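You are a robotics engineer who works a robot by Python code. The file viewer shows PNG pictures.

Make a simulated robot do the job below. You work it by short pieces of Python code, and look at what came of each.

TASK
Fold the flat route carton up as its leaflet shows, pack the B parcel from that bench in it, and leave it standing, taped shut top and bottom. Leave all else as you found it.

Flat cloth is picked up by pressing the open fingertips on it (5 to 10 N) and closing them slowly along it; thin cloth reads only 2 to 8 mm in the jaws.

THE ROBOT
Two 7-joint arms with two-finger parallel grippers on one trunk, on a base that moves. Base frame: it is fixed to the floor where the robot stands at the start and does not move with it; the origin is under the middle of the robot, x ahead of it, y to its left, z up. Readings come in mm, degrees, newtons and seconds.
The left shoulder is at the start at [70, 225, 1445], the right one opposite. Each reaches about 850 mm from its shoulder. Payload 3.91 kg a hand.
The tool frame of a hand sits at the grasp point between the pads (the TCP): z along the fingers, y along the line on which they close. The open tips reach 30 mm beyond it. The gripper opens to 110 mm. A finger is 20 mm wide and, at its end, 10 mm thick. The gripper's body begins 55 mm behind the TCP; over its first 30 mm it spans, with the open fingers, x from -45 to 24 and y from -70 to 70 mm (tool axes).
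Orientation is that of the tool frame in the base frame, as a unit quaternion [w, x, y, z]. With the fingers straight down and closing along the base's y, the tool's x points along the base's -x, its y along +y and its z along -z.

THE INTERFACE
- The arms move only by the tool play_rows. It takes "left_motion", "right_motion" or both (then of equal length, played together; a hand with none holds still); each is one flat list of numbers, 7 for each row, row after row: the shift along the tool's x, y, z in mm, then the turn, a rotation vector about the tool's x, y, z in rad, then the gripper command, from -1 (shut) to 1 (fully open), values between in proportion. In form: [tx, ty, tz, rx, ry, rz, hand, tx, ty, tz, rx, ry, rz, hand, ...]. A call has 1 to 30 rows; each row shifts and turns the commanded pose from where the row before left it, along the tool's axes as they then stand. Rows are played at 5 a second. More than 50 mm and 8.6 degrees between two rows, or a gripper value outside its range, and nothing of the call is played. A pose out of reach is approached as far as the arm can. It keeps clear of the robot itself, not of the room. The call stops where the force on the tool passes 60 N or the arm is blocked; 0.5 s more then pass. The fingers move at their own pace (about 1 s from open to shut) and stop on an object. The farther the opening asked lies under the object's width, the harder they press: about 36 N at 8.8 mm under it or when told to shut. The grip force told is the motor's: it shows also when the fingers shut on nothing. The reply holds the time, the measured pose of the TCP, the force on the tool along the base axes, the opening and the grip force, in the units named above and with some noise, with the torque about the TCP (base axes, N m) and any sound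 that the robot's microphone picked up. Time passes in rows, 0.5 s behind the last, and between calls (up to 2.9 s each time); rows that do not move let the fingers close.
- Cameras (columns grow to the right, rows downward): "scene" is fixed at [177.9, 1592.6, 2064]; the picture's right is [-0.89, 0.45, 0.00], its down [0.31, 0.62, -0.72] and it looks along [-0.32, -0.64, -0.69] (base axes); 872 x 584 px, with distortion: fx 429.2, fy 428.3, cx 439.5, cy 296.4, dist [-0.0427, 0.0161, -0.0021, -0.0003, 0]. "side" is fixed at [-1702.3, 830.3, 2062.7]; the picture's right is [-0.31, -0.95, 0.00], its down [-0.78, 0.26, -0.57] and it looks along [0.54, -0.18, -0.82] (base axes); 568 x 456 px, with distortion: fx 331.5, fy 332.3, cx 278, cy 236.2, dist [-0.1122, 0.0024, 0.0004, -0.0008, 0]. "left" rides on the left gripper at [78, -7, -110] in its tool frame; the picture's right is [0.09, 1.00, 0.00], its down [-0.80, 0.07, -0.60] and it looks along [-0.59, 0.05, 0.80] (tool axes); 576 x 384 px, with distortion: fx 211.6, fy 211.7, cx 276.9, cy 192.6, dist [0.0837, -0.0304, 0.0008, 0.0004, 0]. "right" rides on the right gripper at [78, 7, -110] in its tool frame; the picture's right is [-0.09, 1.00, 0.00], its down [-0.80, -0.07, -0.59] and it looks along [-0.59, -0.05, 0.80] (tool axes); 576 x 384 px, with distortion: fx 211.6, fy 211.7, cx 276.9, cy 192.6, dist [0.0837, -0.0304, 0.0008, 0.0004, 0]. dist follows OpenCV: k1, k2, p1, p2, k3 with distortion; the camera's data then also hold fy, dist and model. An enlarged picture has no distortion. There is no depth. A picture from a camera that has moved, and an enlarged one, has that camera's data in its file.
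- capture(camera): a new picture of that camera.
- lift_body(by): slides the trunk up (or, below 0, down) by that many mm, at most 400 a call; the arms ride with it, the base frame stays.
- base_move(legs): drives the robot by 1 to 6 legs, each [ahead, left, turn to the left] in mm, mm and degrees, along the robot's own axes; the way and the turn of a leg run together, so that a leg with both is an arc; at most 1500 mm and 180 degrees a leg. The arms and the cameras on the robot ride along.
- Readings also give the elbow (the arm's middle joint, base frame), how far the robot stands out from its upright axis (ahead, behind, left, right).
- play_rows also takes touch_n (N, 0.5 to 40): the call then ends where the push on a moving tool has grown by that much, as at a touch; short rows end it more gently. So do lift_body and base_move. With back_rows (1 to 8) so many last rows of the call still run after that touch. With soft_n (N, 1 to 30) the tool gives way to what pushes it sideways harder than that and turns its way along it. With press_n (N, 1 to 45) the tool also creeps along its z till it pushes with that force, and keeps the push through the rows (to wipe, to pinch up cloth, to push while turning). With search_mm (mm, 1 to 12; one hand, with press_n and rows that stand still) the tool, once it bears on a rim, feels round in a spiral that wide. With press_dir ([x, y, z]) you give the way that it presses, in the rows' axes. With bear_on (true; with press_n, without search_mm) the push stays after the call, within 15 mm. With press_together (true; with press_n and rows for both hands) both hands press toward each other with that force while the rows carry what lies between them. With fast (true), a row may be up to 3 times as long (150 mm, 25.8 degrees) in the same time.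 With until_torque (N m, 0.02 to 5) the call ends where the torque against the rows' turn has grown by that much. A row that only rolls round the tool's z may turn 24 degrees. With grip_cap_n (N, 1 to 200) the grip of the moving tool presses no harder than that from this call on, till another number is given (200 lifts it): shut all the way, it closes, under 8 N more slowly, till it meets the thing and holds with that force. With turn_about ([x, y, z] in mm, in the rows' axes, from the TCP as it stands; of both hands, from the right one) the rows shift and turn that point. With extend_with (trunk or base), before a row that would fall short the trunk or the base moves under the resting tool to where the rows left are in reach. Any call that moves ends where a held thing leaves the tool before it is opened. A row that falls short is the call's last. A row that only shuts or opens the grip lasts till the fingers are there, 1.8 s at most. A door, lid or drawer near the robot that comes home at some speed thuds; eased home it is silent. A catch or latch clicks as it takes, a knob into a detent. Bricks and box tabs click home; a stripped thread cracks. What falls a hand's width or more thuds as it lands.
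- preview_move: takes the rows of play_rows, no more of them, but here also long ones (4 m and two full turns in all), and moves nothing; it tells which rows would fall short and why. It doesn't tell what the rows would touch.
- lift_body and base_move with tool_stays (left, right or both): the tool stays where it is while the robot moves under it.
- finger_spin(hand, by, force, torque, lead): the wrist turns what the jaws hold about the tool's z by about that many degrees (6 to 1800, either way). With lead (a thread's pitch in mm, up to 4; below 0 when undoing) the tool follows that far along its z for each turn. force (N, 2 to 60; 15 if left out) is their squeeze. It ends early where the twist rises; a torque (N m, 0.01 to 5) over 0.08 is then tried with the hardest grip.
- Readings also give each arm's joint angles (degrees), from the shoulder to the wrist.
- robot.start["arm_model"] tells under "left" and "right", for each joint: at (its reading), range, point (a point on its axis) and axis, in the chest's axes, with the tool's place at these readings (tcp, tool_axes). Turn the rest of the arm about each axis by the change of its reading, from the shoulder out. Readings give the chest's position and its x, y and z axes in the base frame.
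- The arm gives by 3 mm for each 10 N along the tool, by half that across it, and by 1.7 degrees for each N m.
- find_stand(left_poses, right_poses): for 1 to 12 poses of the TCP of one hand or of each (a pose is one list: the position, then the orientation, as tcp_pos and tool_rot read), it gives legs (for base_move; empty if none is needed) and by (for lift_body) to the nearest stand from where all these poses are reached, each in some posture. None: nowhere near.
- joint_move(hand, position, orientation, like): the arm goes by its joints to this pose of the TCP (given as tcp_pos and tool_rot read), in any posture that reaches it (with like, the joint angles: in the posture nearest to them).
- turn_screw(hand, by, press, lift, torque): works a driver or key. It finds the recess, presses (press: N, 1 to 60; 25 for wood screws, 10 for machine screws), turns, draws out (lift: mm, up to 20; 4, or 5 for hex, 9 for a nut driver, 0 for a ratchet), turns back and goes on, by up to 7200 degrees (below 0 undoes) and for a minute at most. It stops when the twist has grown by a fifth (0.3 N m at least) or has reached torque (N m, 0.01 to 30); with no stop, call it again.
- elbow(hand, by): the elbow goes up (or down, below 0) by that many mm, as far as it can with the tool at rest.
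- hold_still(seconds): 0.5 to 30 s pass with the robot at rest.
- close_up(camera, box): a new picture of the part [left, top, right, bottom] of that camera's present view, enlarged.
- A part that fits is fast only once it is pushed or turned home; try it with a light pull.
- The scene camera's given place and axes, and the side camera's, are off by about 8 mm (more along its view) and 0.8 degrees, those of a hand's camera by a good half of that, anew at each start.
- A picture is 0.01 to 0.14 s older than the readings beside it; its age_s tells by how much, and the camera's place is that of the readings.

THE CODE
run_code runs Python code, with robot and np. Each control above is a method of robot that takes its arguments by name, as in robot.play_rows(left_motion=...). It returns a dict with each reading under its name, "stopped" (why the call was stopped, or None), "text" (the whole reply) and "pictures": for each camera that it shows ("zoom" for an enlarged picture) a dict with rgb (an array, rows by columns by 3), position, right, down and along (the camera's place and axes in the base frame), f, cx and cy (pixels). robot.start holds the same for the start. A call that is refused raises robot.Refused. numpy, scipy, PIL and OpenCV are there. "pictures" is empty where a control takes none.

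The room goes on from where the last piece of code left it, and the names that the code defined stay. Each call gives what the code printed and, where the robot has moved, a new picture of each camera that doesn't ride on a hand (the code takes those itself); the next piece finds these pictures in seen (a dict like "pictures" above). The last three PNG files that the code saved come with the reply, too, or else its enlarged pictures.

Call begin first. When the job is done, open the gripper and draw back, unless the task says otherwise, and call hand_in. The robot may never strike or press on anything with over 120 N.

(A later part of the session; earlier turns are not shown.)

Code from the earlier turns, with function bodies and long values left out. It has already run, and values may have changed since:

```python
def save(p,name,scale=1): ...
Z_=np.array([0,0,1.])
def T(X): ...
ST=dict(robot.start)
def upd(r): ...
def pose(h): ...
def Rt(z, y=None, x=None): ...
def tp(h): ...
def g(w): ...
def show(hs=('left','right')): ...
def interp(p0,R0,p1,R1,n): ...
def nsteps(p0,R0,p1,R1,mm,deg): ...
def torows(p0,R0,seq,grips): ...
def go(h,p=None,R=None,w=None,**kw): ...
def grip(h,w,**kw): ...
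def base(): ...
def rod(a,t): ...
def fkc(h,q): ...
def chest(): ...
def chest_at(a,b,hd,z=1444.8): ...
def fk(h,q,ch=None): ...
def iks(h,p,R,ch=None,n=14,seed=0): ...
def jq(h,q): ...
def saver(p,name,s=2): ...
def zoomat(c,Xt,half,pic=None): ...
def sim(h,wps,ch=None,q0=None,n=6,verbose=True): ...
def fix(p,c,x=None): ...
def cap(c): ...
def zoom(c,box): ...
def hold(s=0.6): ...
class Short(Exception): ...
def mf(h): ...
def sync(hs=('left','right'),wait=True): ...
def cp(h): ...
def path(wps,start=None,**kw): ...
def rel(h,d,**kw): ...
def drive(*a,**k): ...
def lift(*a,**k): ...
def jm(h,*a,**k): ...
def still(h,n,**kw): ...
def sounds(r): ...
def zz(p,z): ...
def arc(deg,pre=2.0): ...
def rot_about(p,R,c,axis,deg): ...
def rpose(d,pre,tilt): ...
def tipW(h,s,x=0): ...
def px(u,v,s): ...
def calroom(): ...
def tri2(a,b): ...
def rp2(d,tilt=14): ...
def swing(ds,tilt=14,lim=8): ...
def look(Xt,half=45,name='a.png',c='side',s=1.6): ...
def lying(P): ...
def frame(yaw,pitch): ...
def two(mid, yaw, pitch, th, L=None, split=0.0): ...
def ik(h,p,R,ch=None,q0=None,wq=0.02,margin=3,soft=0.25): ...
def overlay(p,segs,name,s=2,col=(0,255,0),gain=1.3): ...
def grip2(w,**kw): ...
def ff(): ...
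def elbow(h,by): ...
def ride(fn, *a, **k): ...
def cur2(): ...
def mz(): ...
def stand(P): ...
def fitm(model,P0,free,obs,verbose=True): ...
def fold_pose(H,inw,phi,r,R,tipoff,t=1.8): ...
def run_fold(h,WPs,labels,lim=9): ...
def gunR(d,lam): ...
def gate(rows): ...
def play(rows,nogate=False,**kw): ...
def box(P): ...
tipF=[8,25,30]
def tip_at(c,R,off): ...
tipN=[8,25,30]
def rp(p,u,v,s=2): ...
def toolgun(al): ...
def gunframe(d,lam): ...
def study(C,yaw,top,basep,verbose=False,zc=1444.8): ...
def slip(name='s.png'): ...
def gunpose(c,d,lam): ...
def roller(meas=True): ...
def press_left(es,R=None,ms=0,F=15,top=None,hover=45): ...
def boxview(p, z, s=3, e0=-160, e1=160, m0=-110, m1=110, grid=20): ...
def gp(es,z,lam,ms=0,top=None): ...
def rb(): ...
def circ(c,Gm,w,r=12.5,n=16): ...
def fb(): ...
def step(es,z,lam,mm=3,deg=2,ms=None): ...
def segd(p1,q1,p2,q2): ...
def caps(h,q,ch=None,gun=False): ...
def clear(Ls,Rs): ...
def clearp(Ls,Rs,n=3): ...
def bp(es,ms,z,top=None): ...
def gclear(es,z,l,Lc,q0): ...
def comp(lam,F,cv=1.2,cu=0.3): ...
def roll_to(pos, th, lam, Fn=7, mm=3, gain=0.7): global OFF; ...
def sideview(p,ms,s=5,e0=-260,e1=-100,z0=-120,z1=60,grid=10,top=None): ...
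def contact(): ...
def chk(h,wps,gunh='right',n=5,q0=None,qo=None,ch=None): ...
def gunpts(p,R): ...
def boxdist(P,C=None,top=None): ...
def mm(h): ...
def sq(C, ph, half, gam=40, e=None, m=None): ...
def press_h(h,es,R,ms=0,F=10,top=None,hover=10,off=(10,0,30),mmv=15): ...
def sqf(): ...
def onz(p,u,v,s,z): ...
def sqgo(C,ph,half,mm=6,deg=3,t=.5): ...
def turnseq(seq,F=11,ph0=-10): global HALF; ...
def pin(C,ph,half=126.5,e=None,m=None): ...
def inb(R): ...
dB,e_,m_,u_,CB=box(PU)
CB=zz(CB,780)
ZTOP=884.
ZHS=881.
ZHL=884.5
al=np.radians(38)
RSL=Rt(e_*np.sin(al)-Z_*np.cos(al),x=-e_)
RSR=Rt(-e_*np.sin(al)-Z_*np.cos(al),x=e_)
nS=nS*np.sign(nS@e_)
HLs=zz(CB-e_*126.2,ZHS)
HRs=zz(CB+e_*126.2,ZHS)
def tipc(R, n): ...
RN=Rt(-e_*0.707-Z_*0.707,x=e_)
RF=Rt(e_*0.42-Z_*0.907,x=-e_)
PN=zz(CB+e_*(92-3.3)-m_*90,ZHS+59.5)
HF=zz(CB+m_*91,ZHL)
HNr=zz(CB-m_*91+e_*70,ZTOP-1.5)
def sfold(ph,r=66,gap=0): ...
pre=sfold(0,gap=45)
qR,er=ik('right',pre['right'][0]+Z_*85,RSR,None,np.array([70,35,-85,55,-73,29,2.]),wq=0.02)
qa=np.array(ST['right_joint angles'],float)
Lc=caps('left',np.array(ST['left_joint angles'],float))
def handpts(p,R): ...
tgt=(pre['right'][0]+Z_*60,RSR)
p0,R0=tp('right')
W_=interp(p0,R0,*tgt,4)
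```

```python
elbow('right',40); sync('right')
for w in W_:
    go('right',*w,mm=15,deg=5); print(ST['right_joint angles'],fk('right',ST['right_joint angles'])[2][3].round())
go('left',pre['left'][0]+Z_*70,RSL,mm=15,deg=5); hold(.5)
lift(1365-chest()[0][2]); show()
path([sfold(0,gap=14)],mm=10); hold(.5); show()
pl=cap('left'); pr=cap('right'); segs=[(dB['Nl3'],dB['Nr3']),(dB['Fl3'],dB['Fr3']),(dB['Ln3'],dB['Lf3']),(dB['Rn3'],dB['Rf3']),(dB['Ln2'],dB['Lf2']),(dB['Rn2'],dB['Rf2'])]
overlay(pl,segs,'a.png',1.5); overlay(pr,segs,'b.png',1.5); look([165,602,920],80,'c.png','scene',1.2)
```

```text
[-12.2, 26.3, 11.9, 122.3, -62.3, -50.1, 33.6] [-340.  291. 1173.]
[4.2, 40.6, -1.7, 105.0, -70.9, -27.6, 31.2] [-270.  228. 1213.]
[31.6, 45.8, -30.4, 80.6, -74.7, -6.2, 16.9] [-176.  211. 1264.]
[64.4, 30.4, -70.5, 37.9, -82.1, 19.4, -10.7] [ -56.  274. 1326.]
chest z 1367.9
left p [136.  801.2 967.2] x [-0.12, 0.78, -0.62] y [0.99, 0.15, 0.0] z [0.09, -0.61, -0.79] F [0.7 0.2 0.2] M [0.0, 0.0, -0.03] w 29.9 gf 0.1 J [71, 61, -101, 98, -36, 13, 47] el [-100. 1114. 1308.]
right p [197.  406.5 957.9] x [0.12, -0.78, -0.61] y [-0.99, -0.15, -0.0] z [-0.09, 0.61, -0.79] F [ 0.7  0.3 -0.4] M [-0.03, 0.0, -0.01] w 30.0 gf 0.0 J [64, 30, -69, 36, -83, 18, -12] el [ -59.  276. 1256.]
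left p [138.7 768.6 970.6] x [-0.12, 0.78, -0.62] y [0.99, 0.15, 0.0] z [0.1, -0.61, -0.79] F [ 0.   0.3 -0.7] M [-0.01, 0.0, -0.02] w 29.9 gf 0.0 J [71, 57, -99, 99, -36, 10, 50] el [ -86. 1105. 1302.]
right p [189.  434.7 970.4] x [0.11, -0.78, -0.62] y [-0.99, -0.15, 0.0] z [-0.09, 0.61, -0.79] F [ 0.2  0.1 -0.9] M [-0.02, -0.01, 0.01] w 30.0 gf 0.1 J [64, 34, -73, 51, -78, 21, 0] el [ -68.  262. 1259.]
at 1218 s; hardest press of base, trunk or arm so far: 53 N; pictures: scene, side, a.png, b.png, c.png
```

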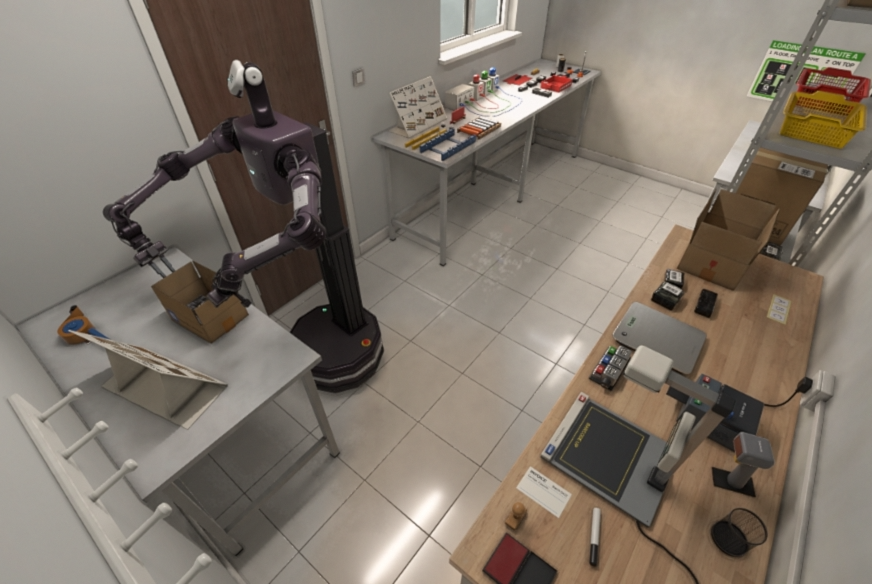

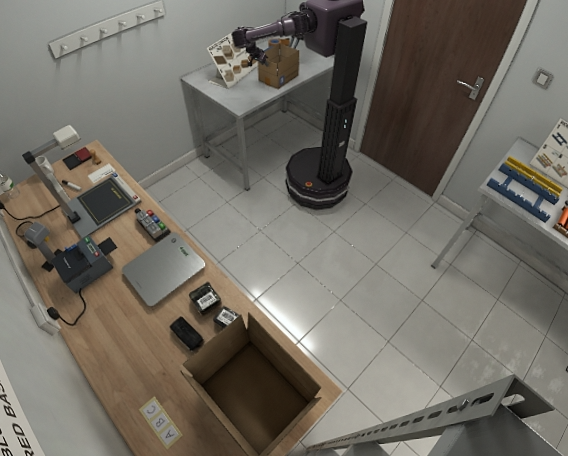

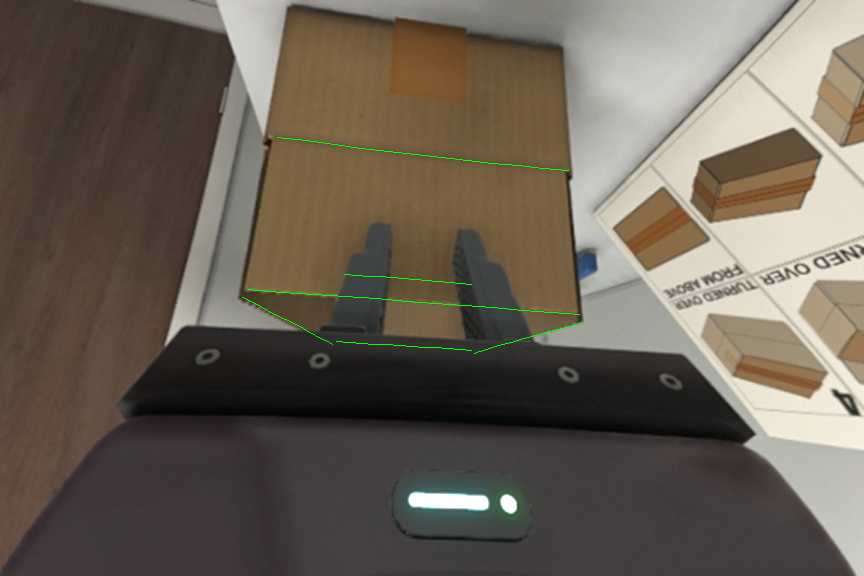

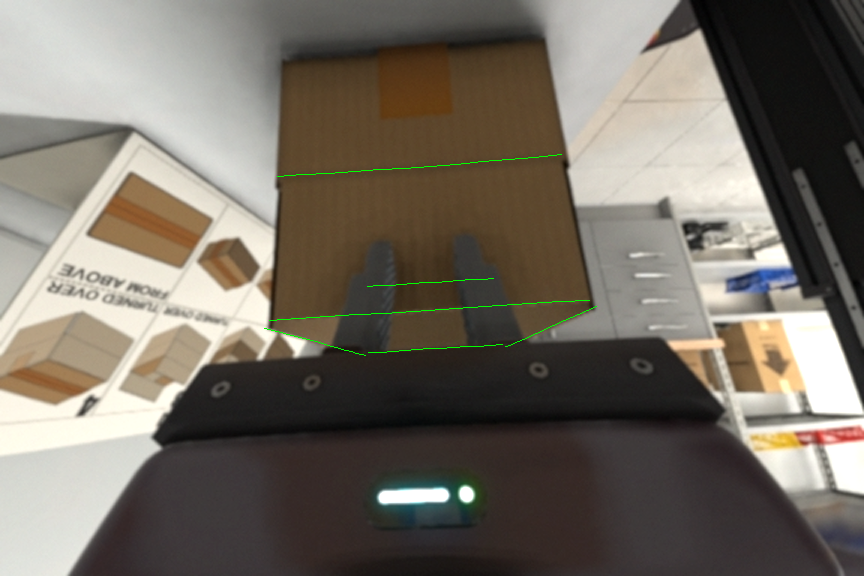

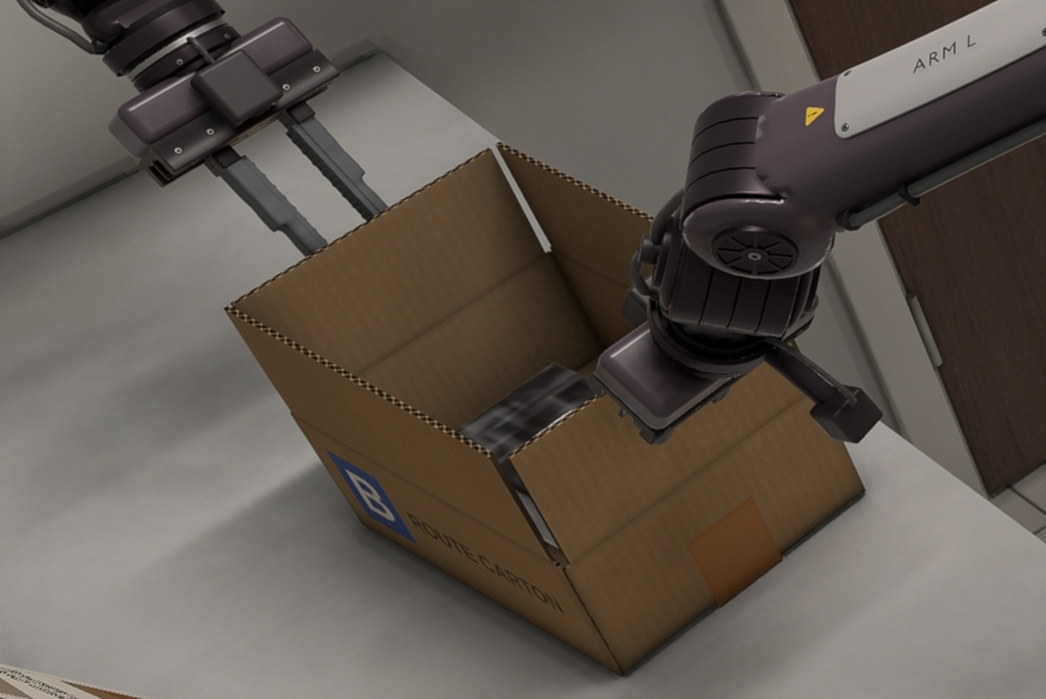

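```python
def bf(h): f=mf(h); return np.array([f@e_,f@m_,f[2]])
def run2(phs,fn,lim=11,t=.5):
    for ph in phs:
        path([fn(ph)],mm=5,deg=4); hold(t); print(ph,'L',bf('left'),'R',bf('right'))
        if max(np.linalg.norm(mf(h)) for h in ('left','right'))>lim: print('too much'); return False
    return True
run2((0,6,15,30,45,60,75,90),sfold)
look([165,602,900],80,'a.png','scene',1.2); look([165,602,900],55,'b.png','side',1.5); save(cap('left'),'c.png',1.3)
```

```text
0 L [-0.5  0.   0.1] R [0.2 0.1 0.1]
6 L [-2.2 -0.4 -0.3] R [ 1.4 -0.3 -0.1]
15 L [-3.4 -0.2 -0.7] R [ 3.   0.5 -0.1]
30 L [-4.2  0.1  0.3] R [4.2 0.  0. ]
45 L [-3.5 -1.4  1.9] R [3.9 1.3 1.3]
60 L [-4.1 -1.4  2.4] R [4.2 1.5 2.5]
75 L [-2.9  0.1  2.8] R [3.5 0.  3.5]
90 L [-2.1 -0.6  3.2] R [2.1 0.5 3.6]
at 1231 s; hardest press of base, trunk or arm so far: 53 N; pictures: scene, side, a.png, b.png, c.png
```

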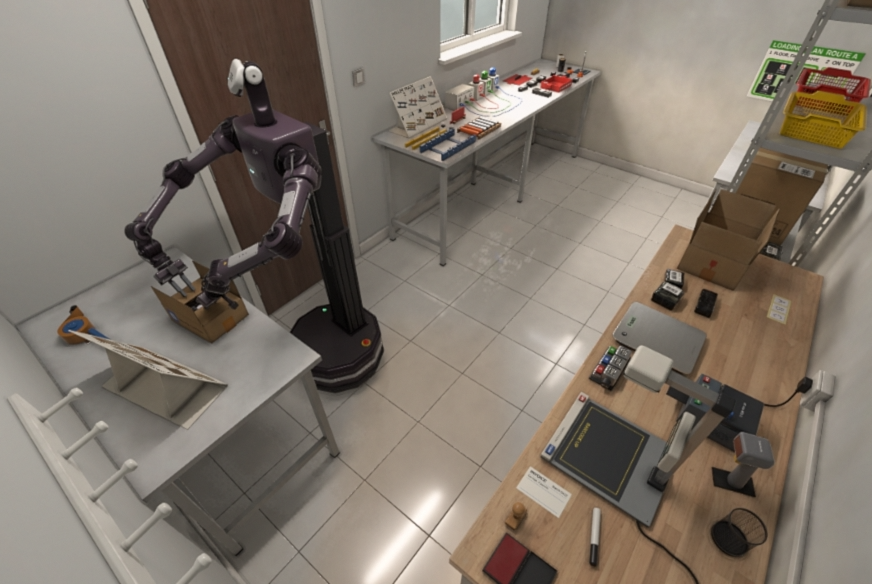

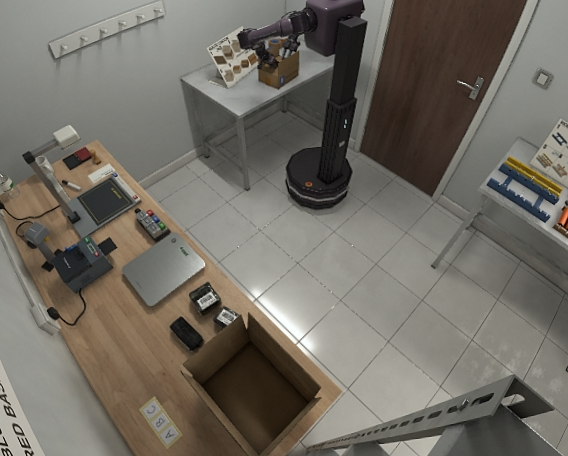

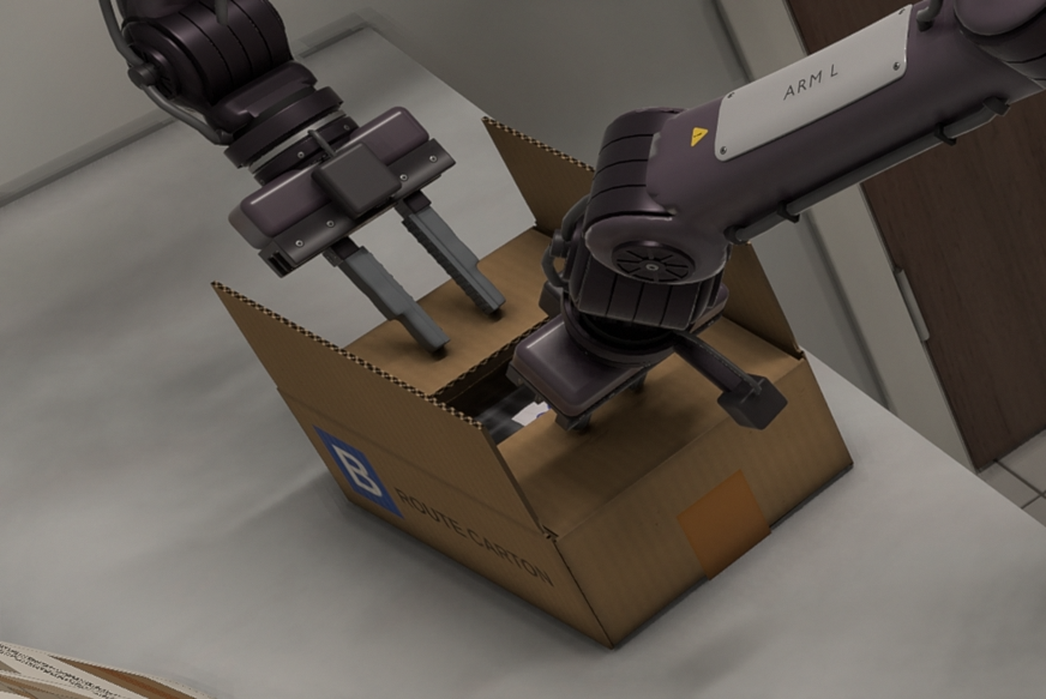

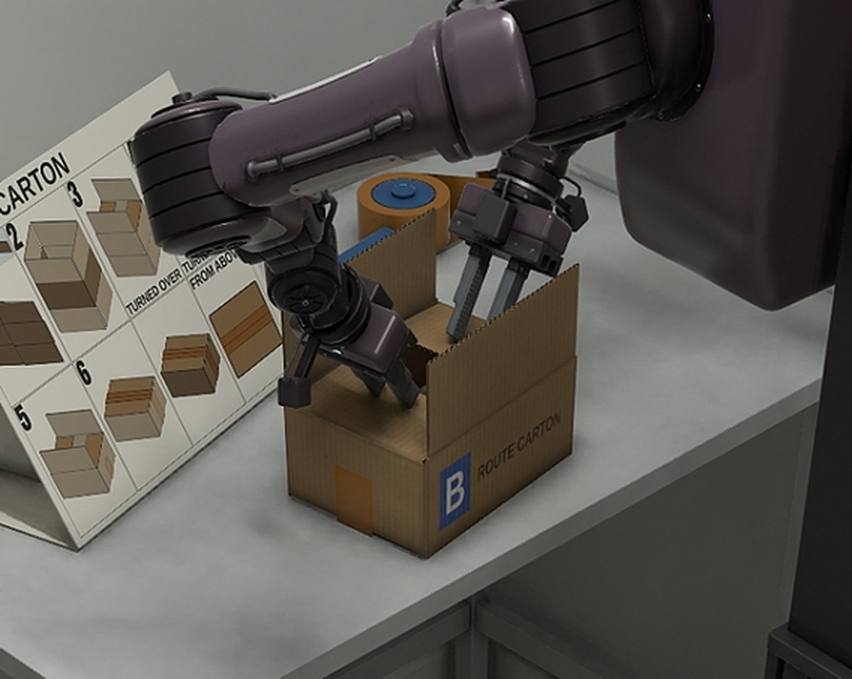

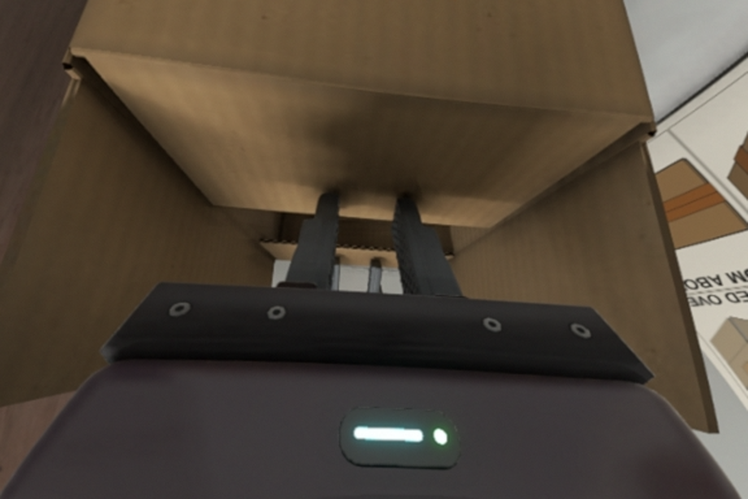

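```python
ok=run2((100,107,112,116),sfold,lim=7.5)
hold(5); print(bf('left'),bf('right'))
run2((105,97,90,84,78,70),sfold)
zc_=look([165,602,900],80,'a.png','scene',1.2); zs_=look([165,602,900],55,'b.png','side',1.5); save(cap('left'),'c.png',1.3)
```

```text
100 L [-1.6 -0.3  3.3] R [0.8 1.4 4. ]
107 L [ 0.2 -0.2  3. ] R [-0.8  0.2  3.2]
112 L [0.6 0.2 2.6] R [-1.3  0.3  3.1]
116 L [ 0.8 -0.1  2.7] R [-2.3  0.2  4.4]
[ 0.8 -0.1  2.1] [-1.9  0.1  4.9]
105 L [ 0.5 -0.   1.4] R [-1.   0.1  1.4]
97 L [-0.2 -0.1  0.8] R [ 0.1 -0.1  0.8]
90 L [ 0.   0.1 -0.1] R [-0.2  0.2  0.4]
84 L [ 0.  -0.3 -0.5] R [-0.4  0.1 -0.2]
78 L [ 0.3 -0.1  0.2] R [ 0.1 -0.2 -0.3]
70 L [-0.  -0.2 -0.2] R [-0.3  0.   0.2]
at 1250 s; hardest press of base, trunk or arm so far: 53 N; pictures: scene, side, a.png, b.png, c.png
```

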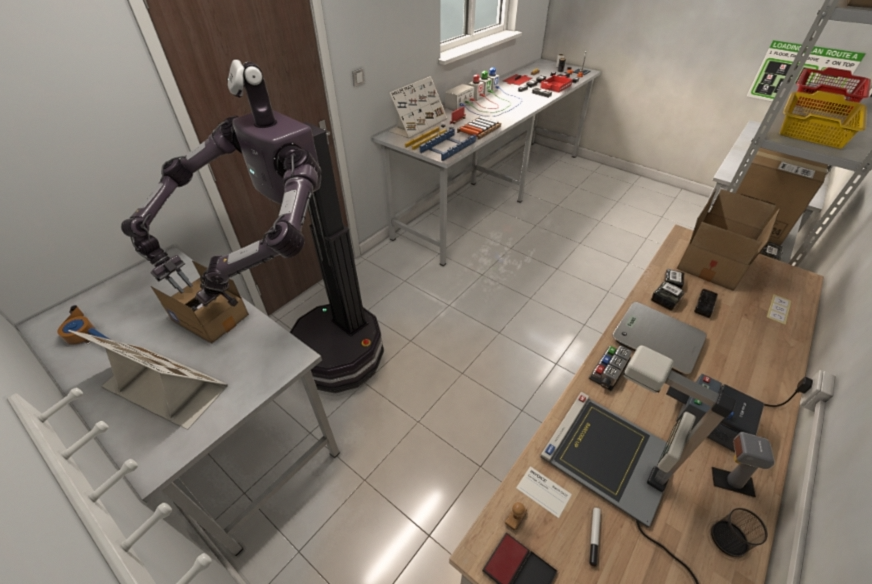

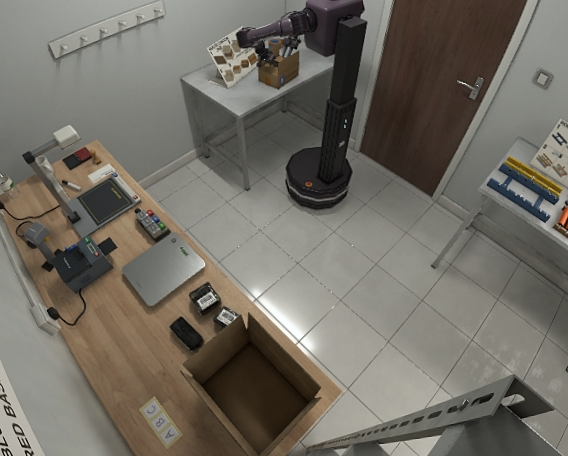

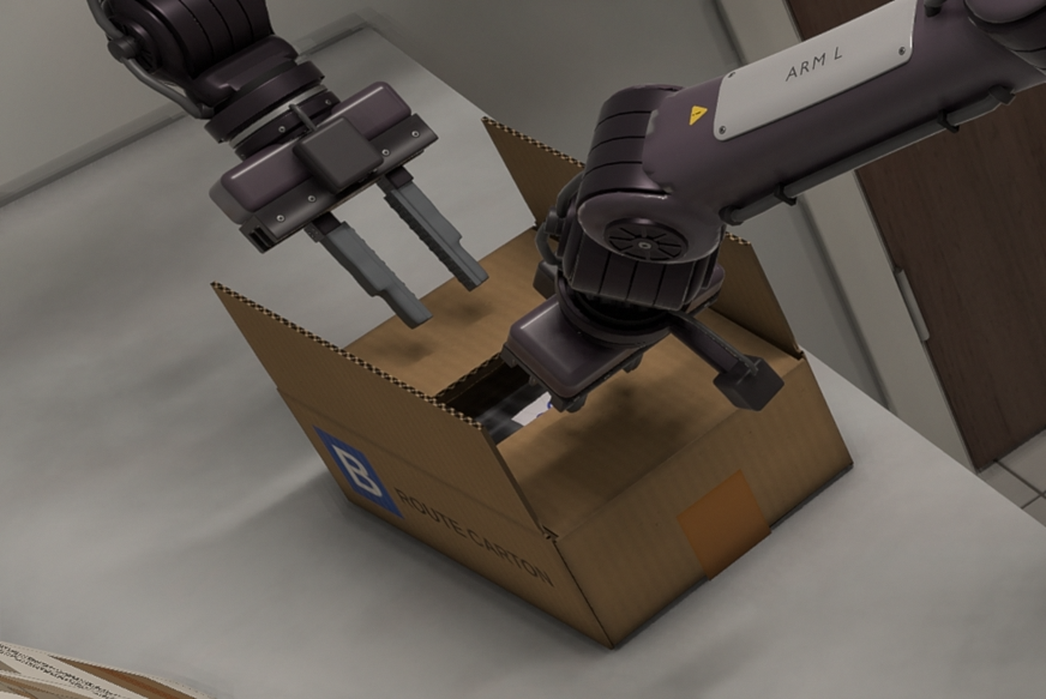

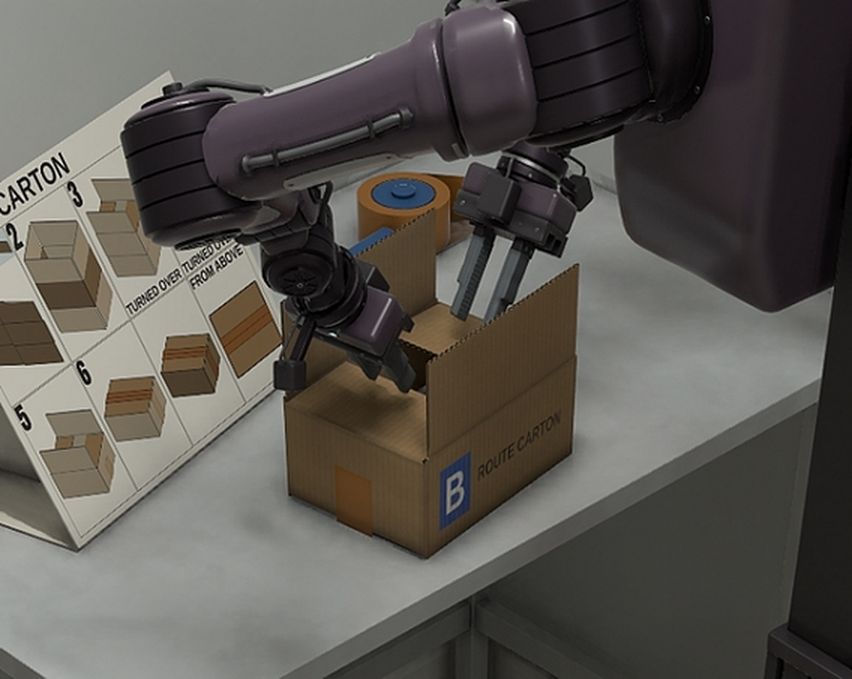

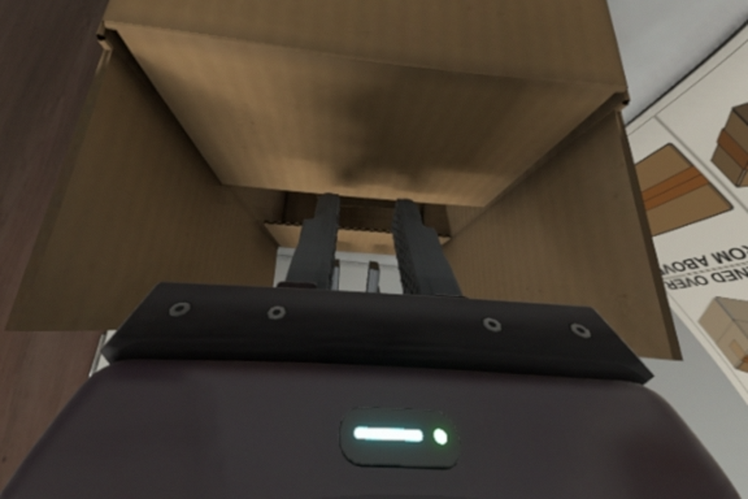

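```python
pr_,Rr=cp('right'); pl_,Rl=cp('left')
WR=[(pr_-Rr[:,2]*30+e_*20,Rr),(pr_-Rr[:,2]*75+e_*65,Rr),(PN-RN[:,2]*95+e_*20,RN),(PN-RN[:,2]*80,RN)]
WF=[fold_pose(HF,-m_,ph,64,RF,tipF) for ph in (-12,0,15,30,45,60,75,85)]
WLs=[(pl_+Z_*90,Rl),(WF[0][0]+Z_*55,RF)]
q=chk('right',WR+[(PN,RN)],gunh=None); chk('left',WLs+[WF[0],WF[4],WF[7]],gunh=None,qo=q)
for w in WR:
    v=handpts(*w)-zz(CB,ZHS); print(np.array([v@e_,v@m_,v[:,2]]).T[[0,1,5,6]].round().tolist())
```

```text
right [184. 481. 955.] q [64, 32, -80, 56, -70, 22, 8] err 0.0 el [ -63.  267. 1256.] clear (110, 'fing', 'fing')
right [194. 409. 991.] q [74, 36, -90, 52, -72, 34, 3] err 0.0 el [ -61.  249. 1295.] clear (156, 'fing', 'fing')
right [ 102.  415. 1008.] q [64, 57, -80, 82, -66, 32, 12] err 0.0 el [-145.  176. 1289.] clear (214, 'fing', 'fing')
right [ 98. 445. 997.] q [61, 55, -80, 85, -63, 29, 16] err 0.0 el [-142.  181. 1279.] clear (188, 'fing', 'fing')
right [ 89. 501. 940.] q [56, 48, -81, 83, -56, 23, 18] err 0.0 el [-127.  206. 1246.] clear (128, 'fing', 'fing')
left [ 152.  685. 1022.] q [75, 47, -95, 99, -42, 6, 61] err 0.0 el [ -41. 1065. 1307.] clear (129, 'fing', 'fing')
left [ 244.  620. 1032.] q [84, 17, -99, 65, -56, 11, 63] err 0.0 el [  28.  928. 1334.] clear (132, 'fing', 'body')
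left [244. 620. 977.] q [79, 15, -102, 60, -51, 11, 60] err 0.0 el [  26.  915. 1307.] clear (130, 'body', 'body')
left [186. 611. 962.] q [76, 21, -101, 75, -49, 2, 65] err 0.0 el [  18.  945. 1295.] clear (95, 'fing', 'fing')
left [167. 608. 922.] q [72, 20, -103, 75, -45, -1, 64] err 0.0 el [  12.  942. 1274.] clear (80, 'fing', 'fing')
[[104.0, -30.0, 51.0], [104.0, 30.0, 51.0], [121.0, -70.0, 145.0], [121.0, 70.0, 145.0]]
[[177.0, -30.0, 86.0], [177.0, 30.0, 86.0], [194.0, -70.0, 181.0], [194.0, 70.0, 181.0]]
[[155.0, -120.0, 105.0], [155.0, -60.0, 105.0], [183.0, -160.0, 197.0], [183.0, -20.0, 197.0]]
[[124.0, -120.0, 95.0], [124.0, -60.0, 95.0], [152.0, -160.0, 187.0], [152.0, -20.0, 187.0]]
at 1250 s; hardest press of base, trunk or arm so far: 53 N; pictures: none, as the robot has not moved
```

```python
path([{'right':WR[0],'left':WLs[0]},{'right':WR[1]}],mm=12,deg=4)
path([{'right':(*WR[2],50)},{'right':WR[3]}],mm=12,deg=4); hold(.5)
pr=cap('right'); overlay(pr,[(dB['Nl3'],dB['Nr3']),(dB['Nr3'],dB['Nr2']),(dB['Fr3'],dB['Fr2']),(dB['Fr3'],dB['Fl3']),(dB['Rn2'],dB['Rf2'])],'a.png',1.5)
r=go('right',PN,RN,mm=8,touch_n=4); hold(.5); print(bf('right'))
pr=cap('right'); overlay(pr,[(dB['Nl3'],dB['Nr3']),(dB['Nr3'],dB['Nr2']),(dB['Fr3'],dB['Fr2']),(dB['Fr3'],dB['Fl3']),(dB['Rn2'],dB['Rf2'])],'b.png',1.5)
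if not r['stopped']:
    grip('right',0,grip_cap_n=25); hold(.8); print(bf('right')); show('right')
look([165,602,900],80,'c.png','scene',1.2)
```

```text
[-0.  -0.1  0.2]
[ 0.6 -0.9 -0. ]
right p [ 89.1 497.1 938.7] x [0.1, -0.7, -0.71] y [-0.99, -0.15, 0.0] z [-0.11, 0.7, -0.7] F [-1.  -0.6  0.3] M [-0.04, 0.01, 0.01] w 3.1 gf 22.4 J [54, 48, -79, 83, -57, 23, 17] el [-136.  204. 1241.]
at 1265 s; hardest press of base, trunk or arm so far: 53 N; pictures: scene, side, a.png, b.png, c.png
```

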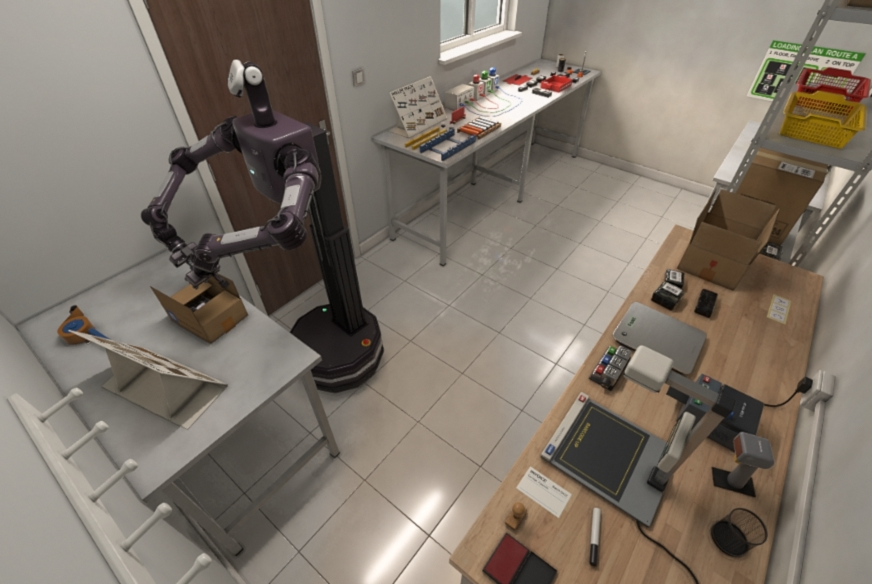

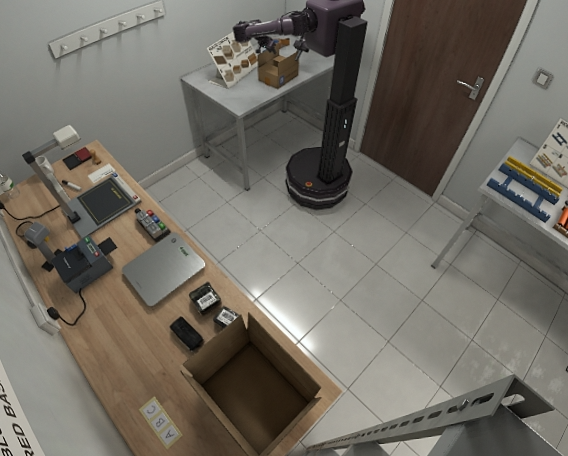

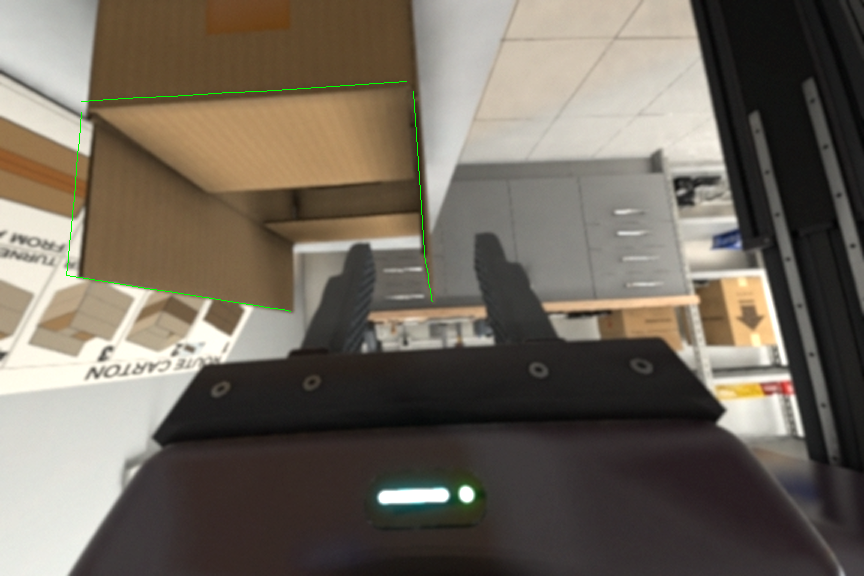

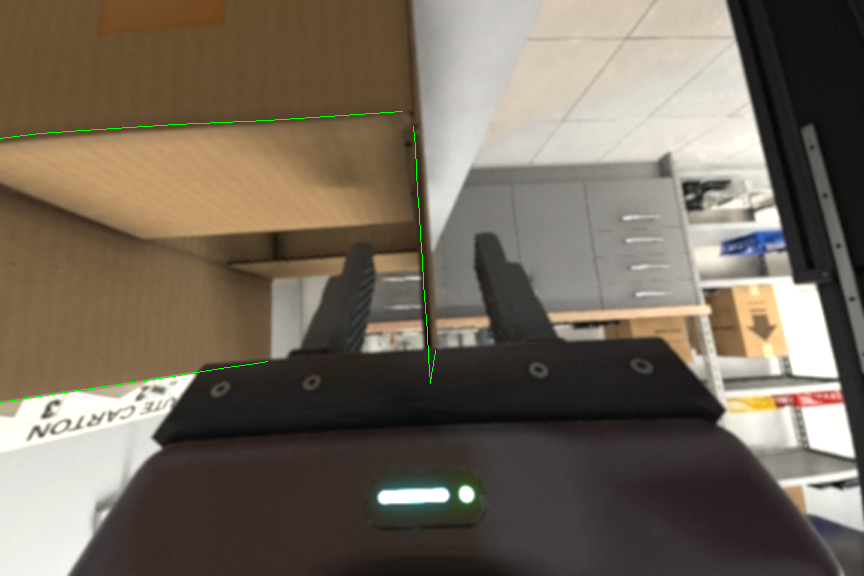

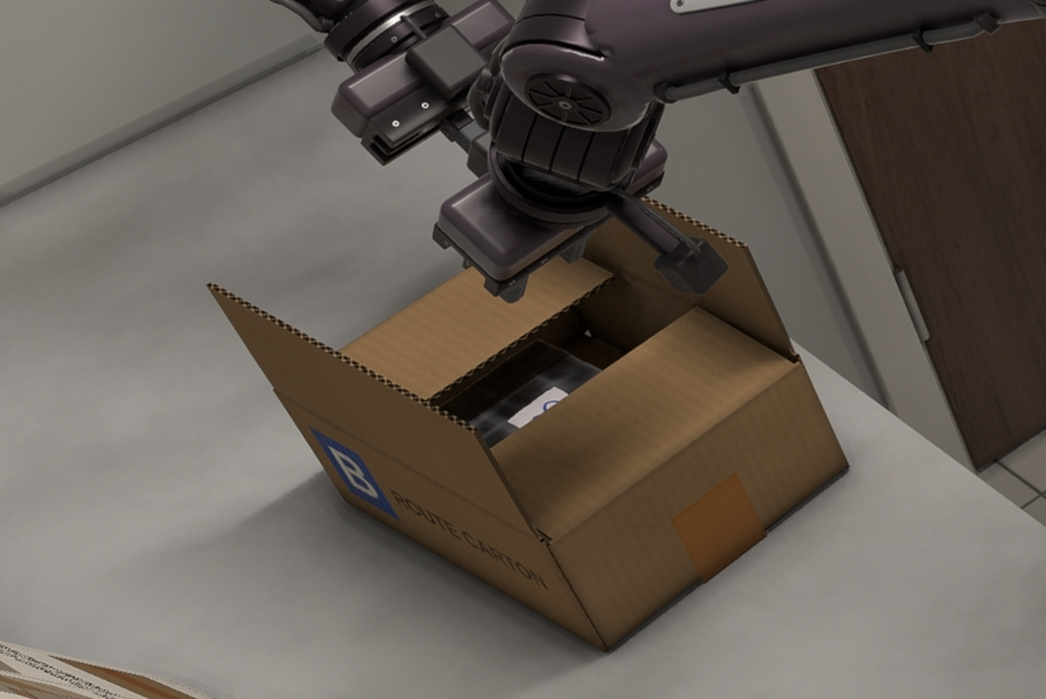

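```python
grip('right',0,grip_cap_n=200)
CB=CB+m_*2.2; HF=zz(CB+m_*90,ZHL)
WF=[fold_pose(HF,-m_,ph,64,RF,tipF) for ph in (-12,0,15,30,45,60,75,85)]
go('left',WF[0][0]+Z_*55,RF,w=50,mm=15,deg=4); hold(.5)
r=go('left',*WF[0],mm=8,touch_n=4)
assert not r['stopped']
ok=run_fold('left',WF[1:],(0,15,30,45,60,75,85),lim=13)
look([165,602,900],80,'a.png','scene',1.2); look([165,602,900],55,'b.png','side',1.5); show()
```

```text
0 F [ 1.1 -0.2  0.2] other [-1.1 -0.4 -0.4] j2 17 j6 7
15 F [4.2 1.3 0.7] other [-3.1 -1.   0.1] j2 19 j6 4
30 F [4.9 2.5 4.7] other [-2.7 -1.1  0. ] j2 20 j6 2
45 F [2.8 1.9 5.4] other [-2.6 -1.1  0. ] j2 21 j6 -0
60 F [3.7 1.9 4.8] other [-3.  -1.4 -0.1] j2 21 j6 -1
75 F [0.5 1.8 4.8] other [-2.8 -1.3  0.3] j2 21 j6 -2
85 F [0.6 2.  4.9] other [-2.9 -0.8 -0.6] j2 20 j6 -2
left p [167.2 607.4 925.6] x [-0.14, 0.9, -0.42] y [0.99, 0.16, 0.01] z [0.07, -0.41, -0.91] F [-0.2  1.7  4.6] M [0.08, -0.14, 0.06] w 49.7 gf 0.6 J [71, 20, -101, 75, -45, -2, 63] el [   7.  942. 1274.]
right p [ 89.4 497.5 937.4] x [0.1, -0.7, -0.71] y [-0.99, -0.15, 0.0] z [-0.11, 0.7, -0.7] F [-2.8 -0.8  0. ] M [0.0, 0.1, 0.21] w 3.0 gf 36.3 J [54, 47, -80, 82, -57, 23, 16] el [-130.  207. 1246.]
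at 1281 s; hardest press of base, trunk or arm so far: 53 N; pictures: scene, side, a.png, b.png
```

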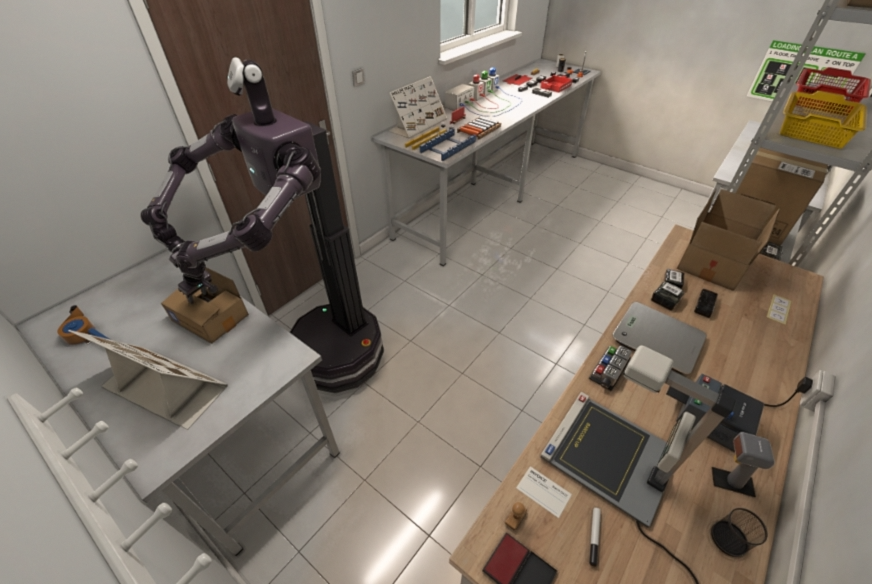

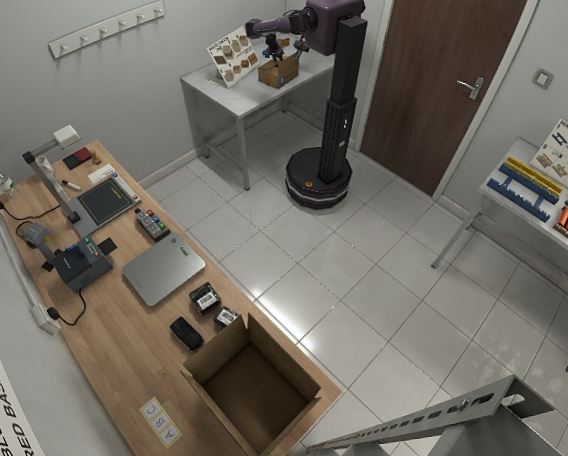

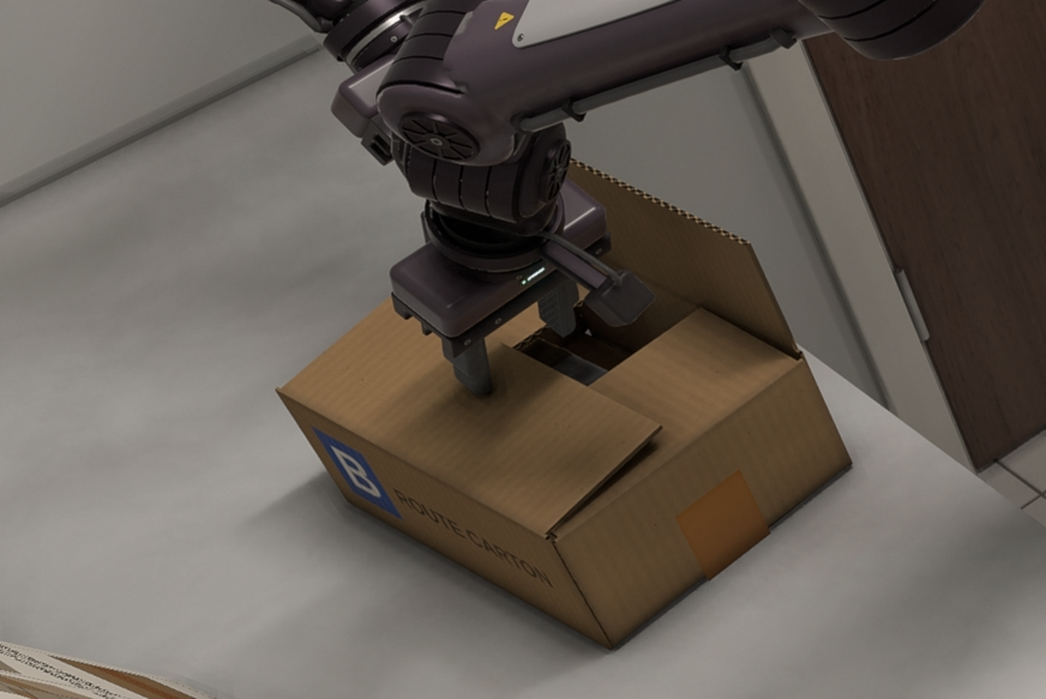

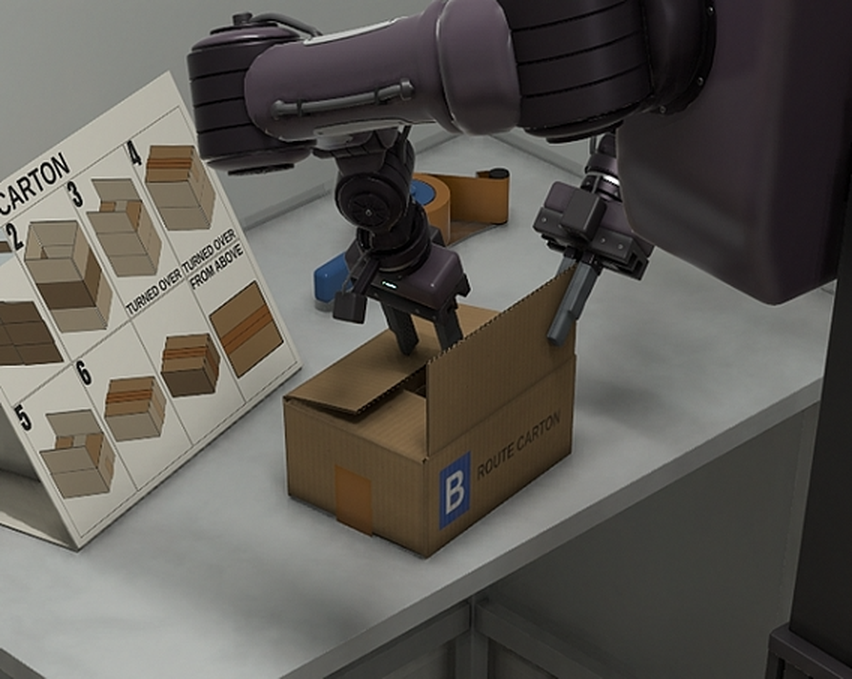

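```python
for k in range(7):
    rel('left',[0,0,-2.5],mm=1.5); hold(.5); p,R=tp('left'); print(k,'tip z %.1f'%(p+R@[10,25,30])[2],bf('left'),bf('right'))
    if mf('left')[2]>12: break
hold(20); p0,R0=cp('left')
for k in (8,16,26,40):
    go('left',p0+Z_*k,R0,mm=4); hold(.5); p,R=tp('left'); print('tip z %.1f'%(p+R@[10,25,30])[2],bf('left'))
look([165,602,900],55,'b.png','side',1.5)
grip('left',0)
cF=zz(CB+m_*44-e_*5,ZTOP)
path([{'left':(tip_at(cF+Z_*35,RF,[10,0,30]),RF)},{'left':(tip_at(cF+Z_*4,RF,[10,0,30]),RF)}],mm=5); hold(.5); print(bf('left'))
for k in range(6):
    rel('left',[0,0,-2.5],mm=1.5); hold(.5); p,R=tp('left'); print(k,'tip z %.1f'%(p+R@[10,0,30])[2],bf('left'),bf('right'))
    if mf('left')[2]>14: break
look([165,602,900],80,'a.png','scene',1.2)
```

```text
0 tip z 889.6 [-1.   0.1  4.6] [ 0.3 -2.8  0.2]
1 tip z 887.8 [-1.3 -0.1  4.5] [ 0.7 -2.4  0.5]
2 tip z 884.0 [-0.8 -0.5  4.4] [ 0.6 -1.3 -0.3]
3 tip z 882.4 [-1.1 -1.1  6.4] [ 0.8 -1.5  0.4]
4 tip z 882.4 [-2.7 -1.8 10.9] [ 1.6 -0.4 -0.2]
5 tip z 882.2 [-3.9 -5.1 17.6] [ 2.   0.6 -0.2]
tip z 885.1 [-0.4 -0.9  2.7]
tip z 893.3 [0.6 1.2 1.6]
tip z 902.3 [-0.3 -0.1  0.4]
tip z 916.7 [ 0.2  0.1 -0. ]
[ 0.4 -2.1  3.1]
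0 tip z 887.6 [ 1.1 -0.8  3.1] [-0.2  0.2  0. ]
1 tip z 887.0 [-0.6 -1.5  4.4] [-0.1  0.5 -0.1]
2 tip z 884.8 [-1.6 -2.7  7.8] [-0.3  0.9  0.4]
3 tip z 884.7 [-2.4 -4.  11.9] [0.6 1.6 0.1]
4 tip z 884.6 [-3.5 -2.6 18. ] [1.4 2.2 0.1]
at 1324 s; hardest press of base, trunk or arm so far: 53 N; pictures: scene, side, b.png, a.png
```

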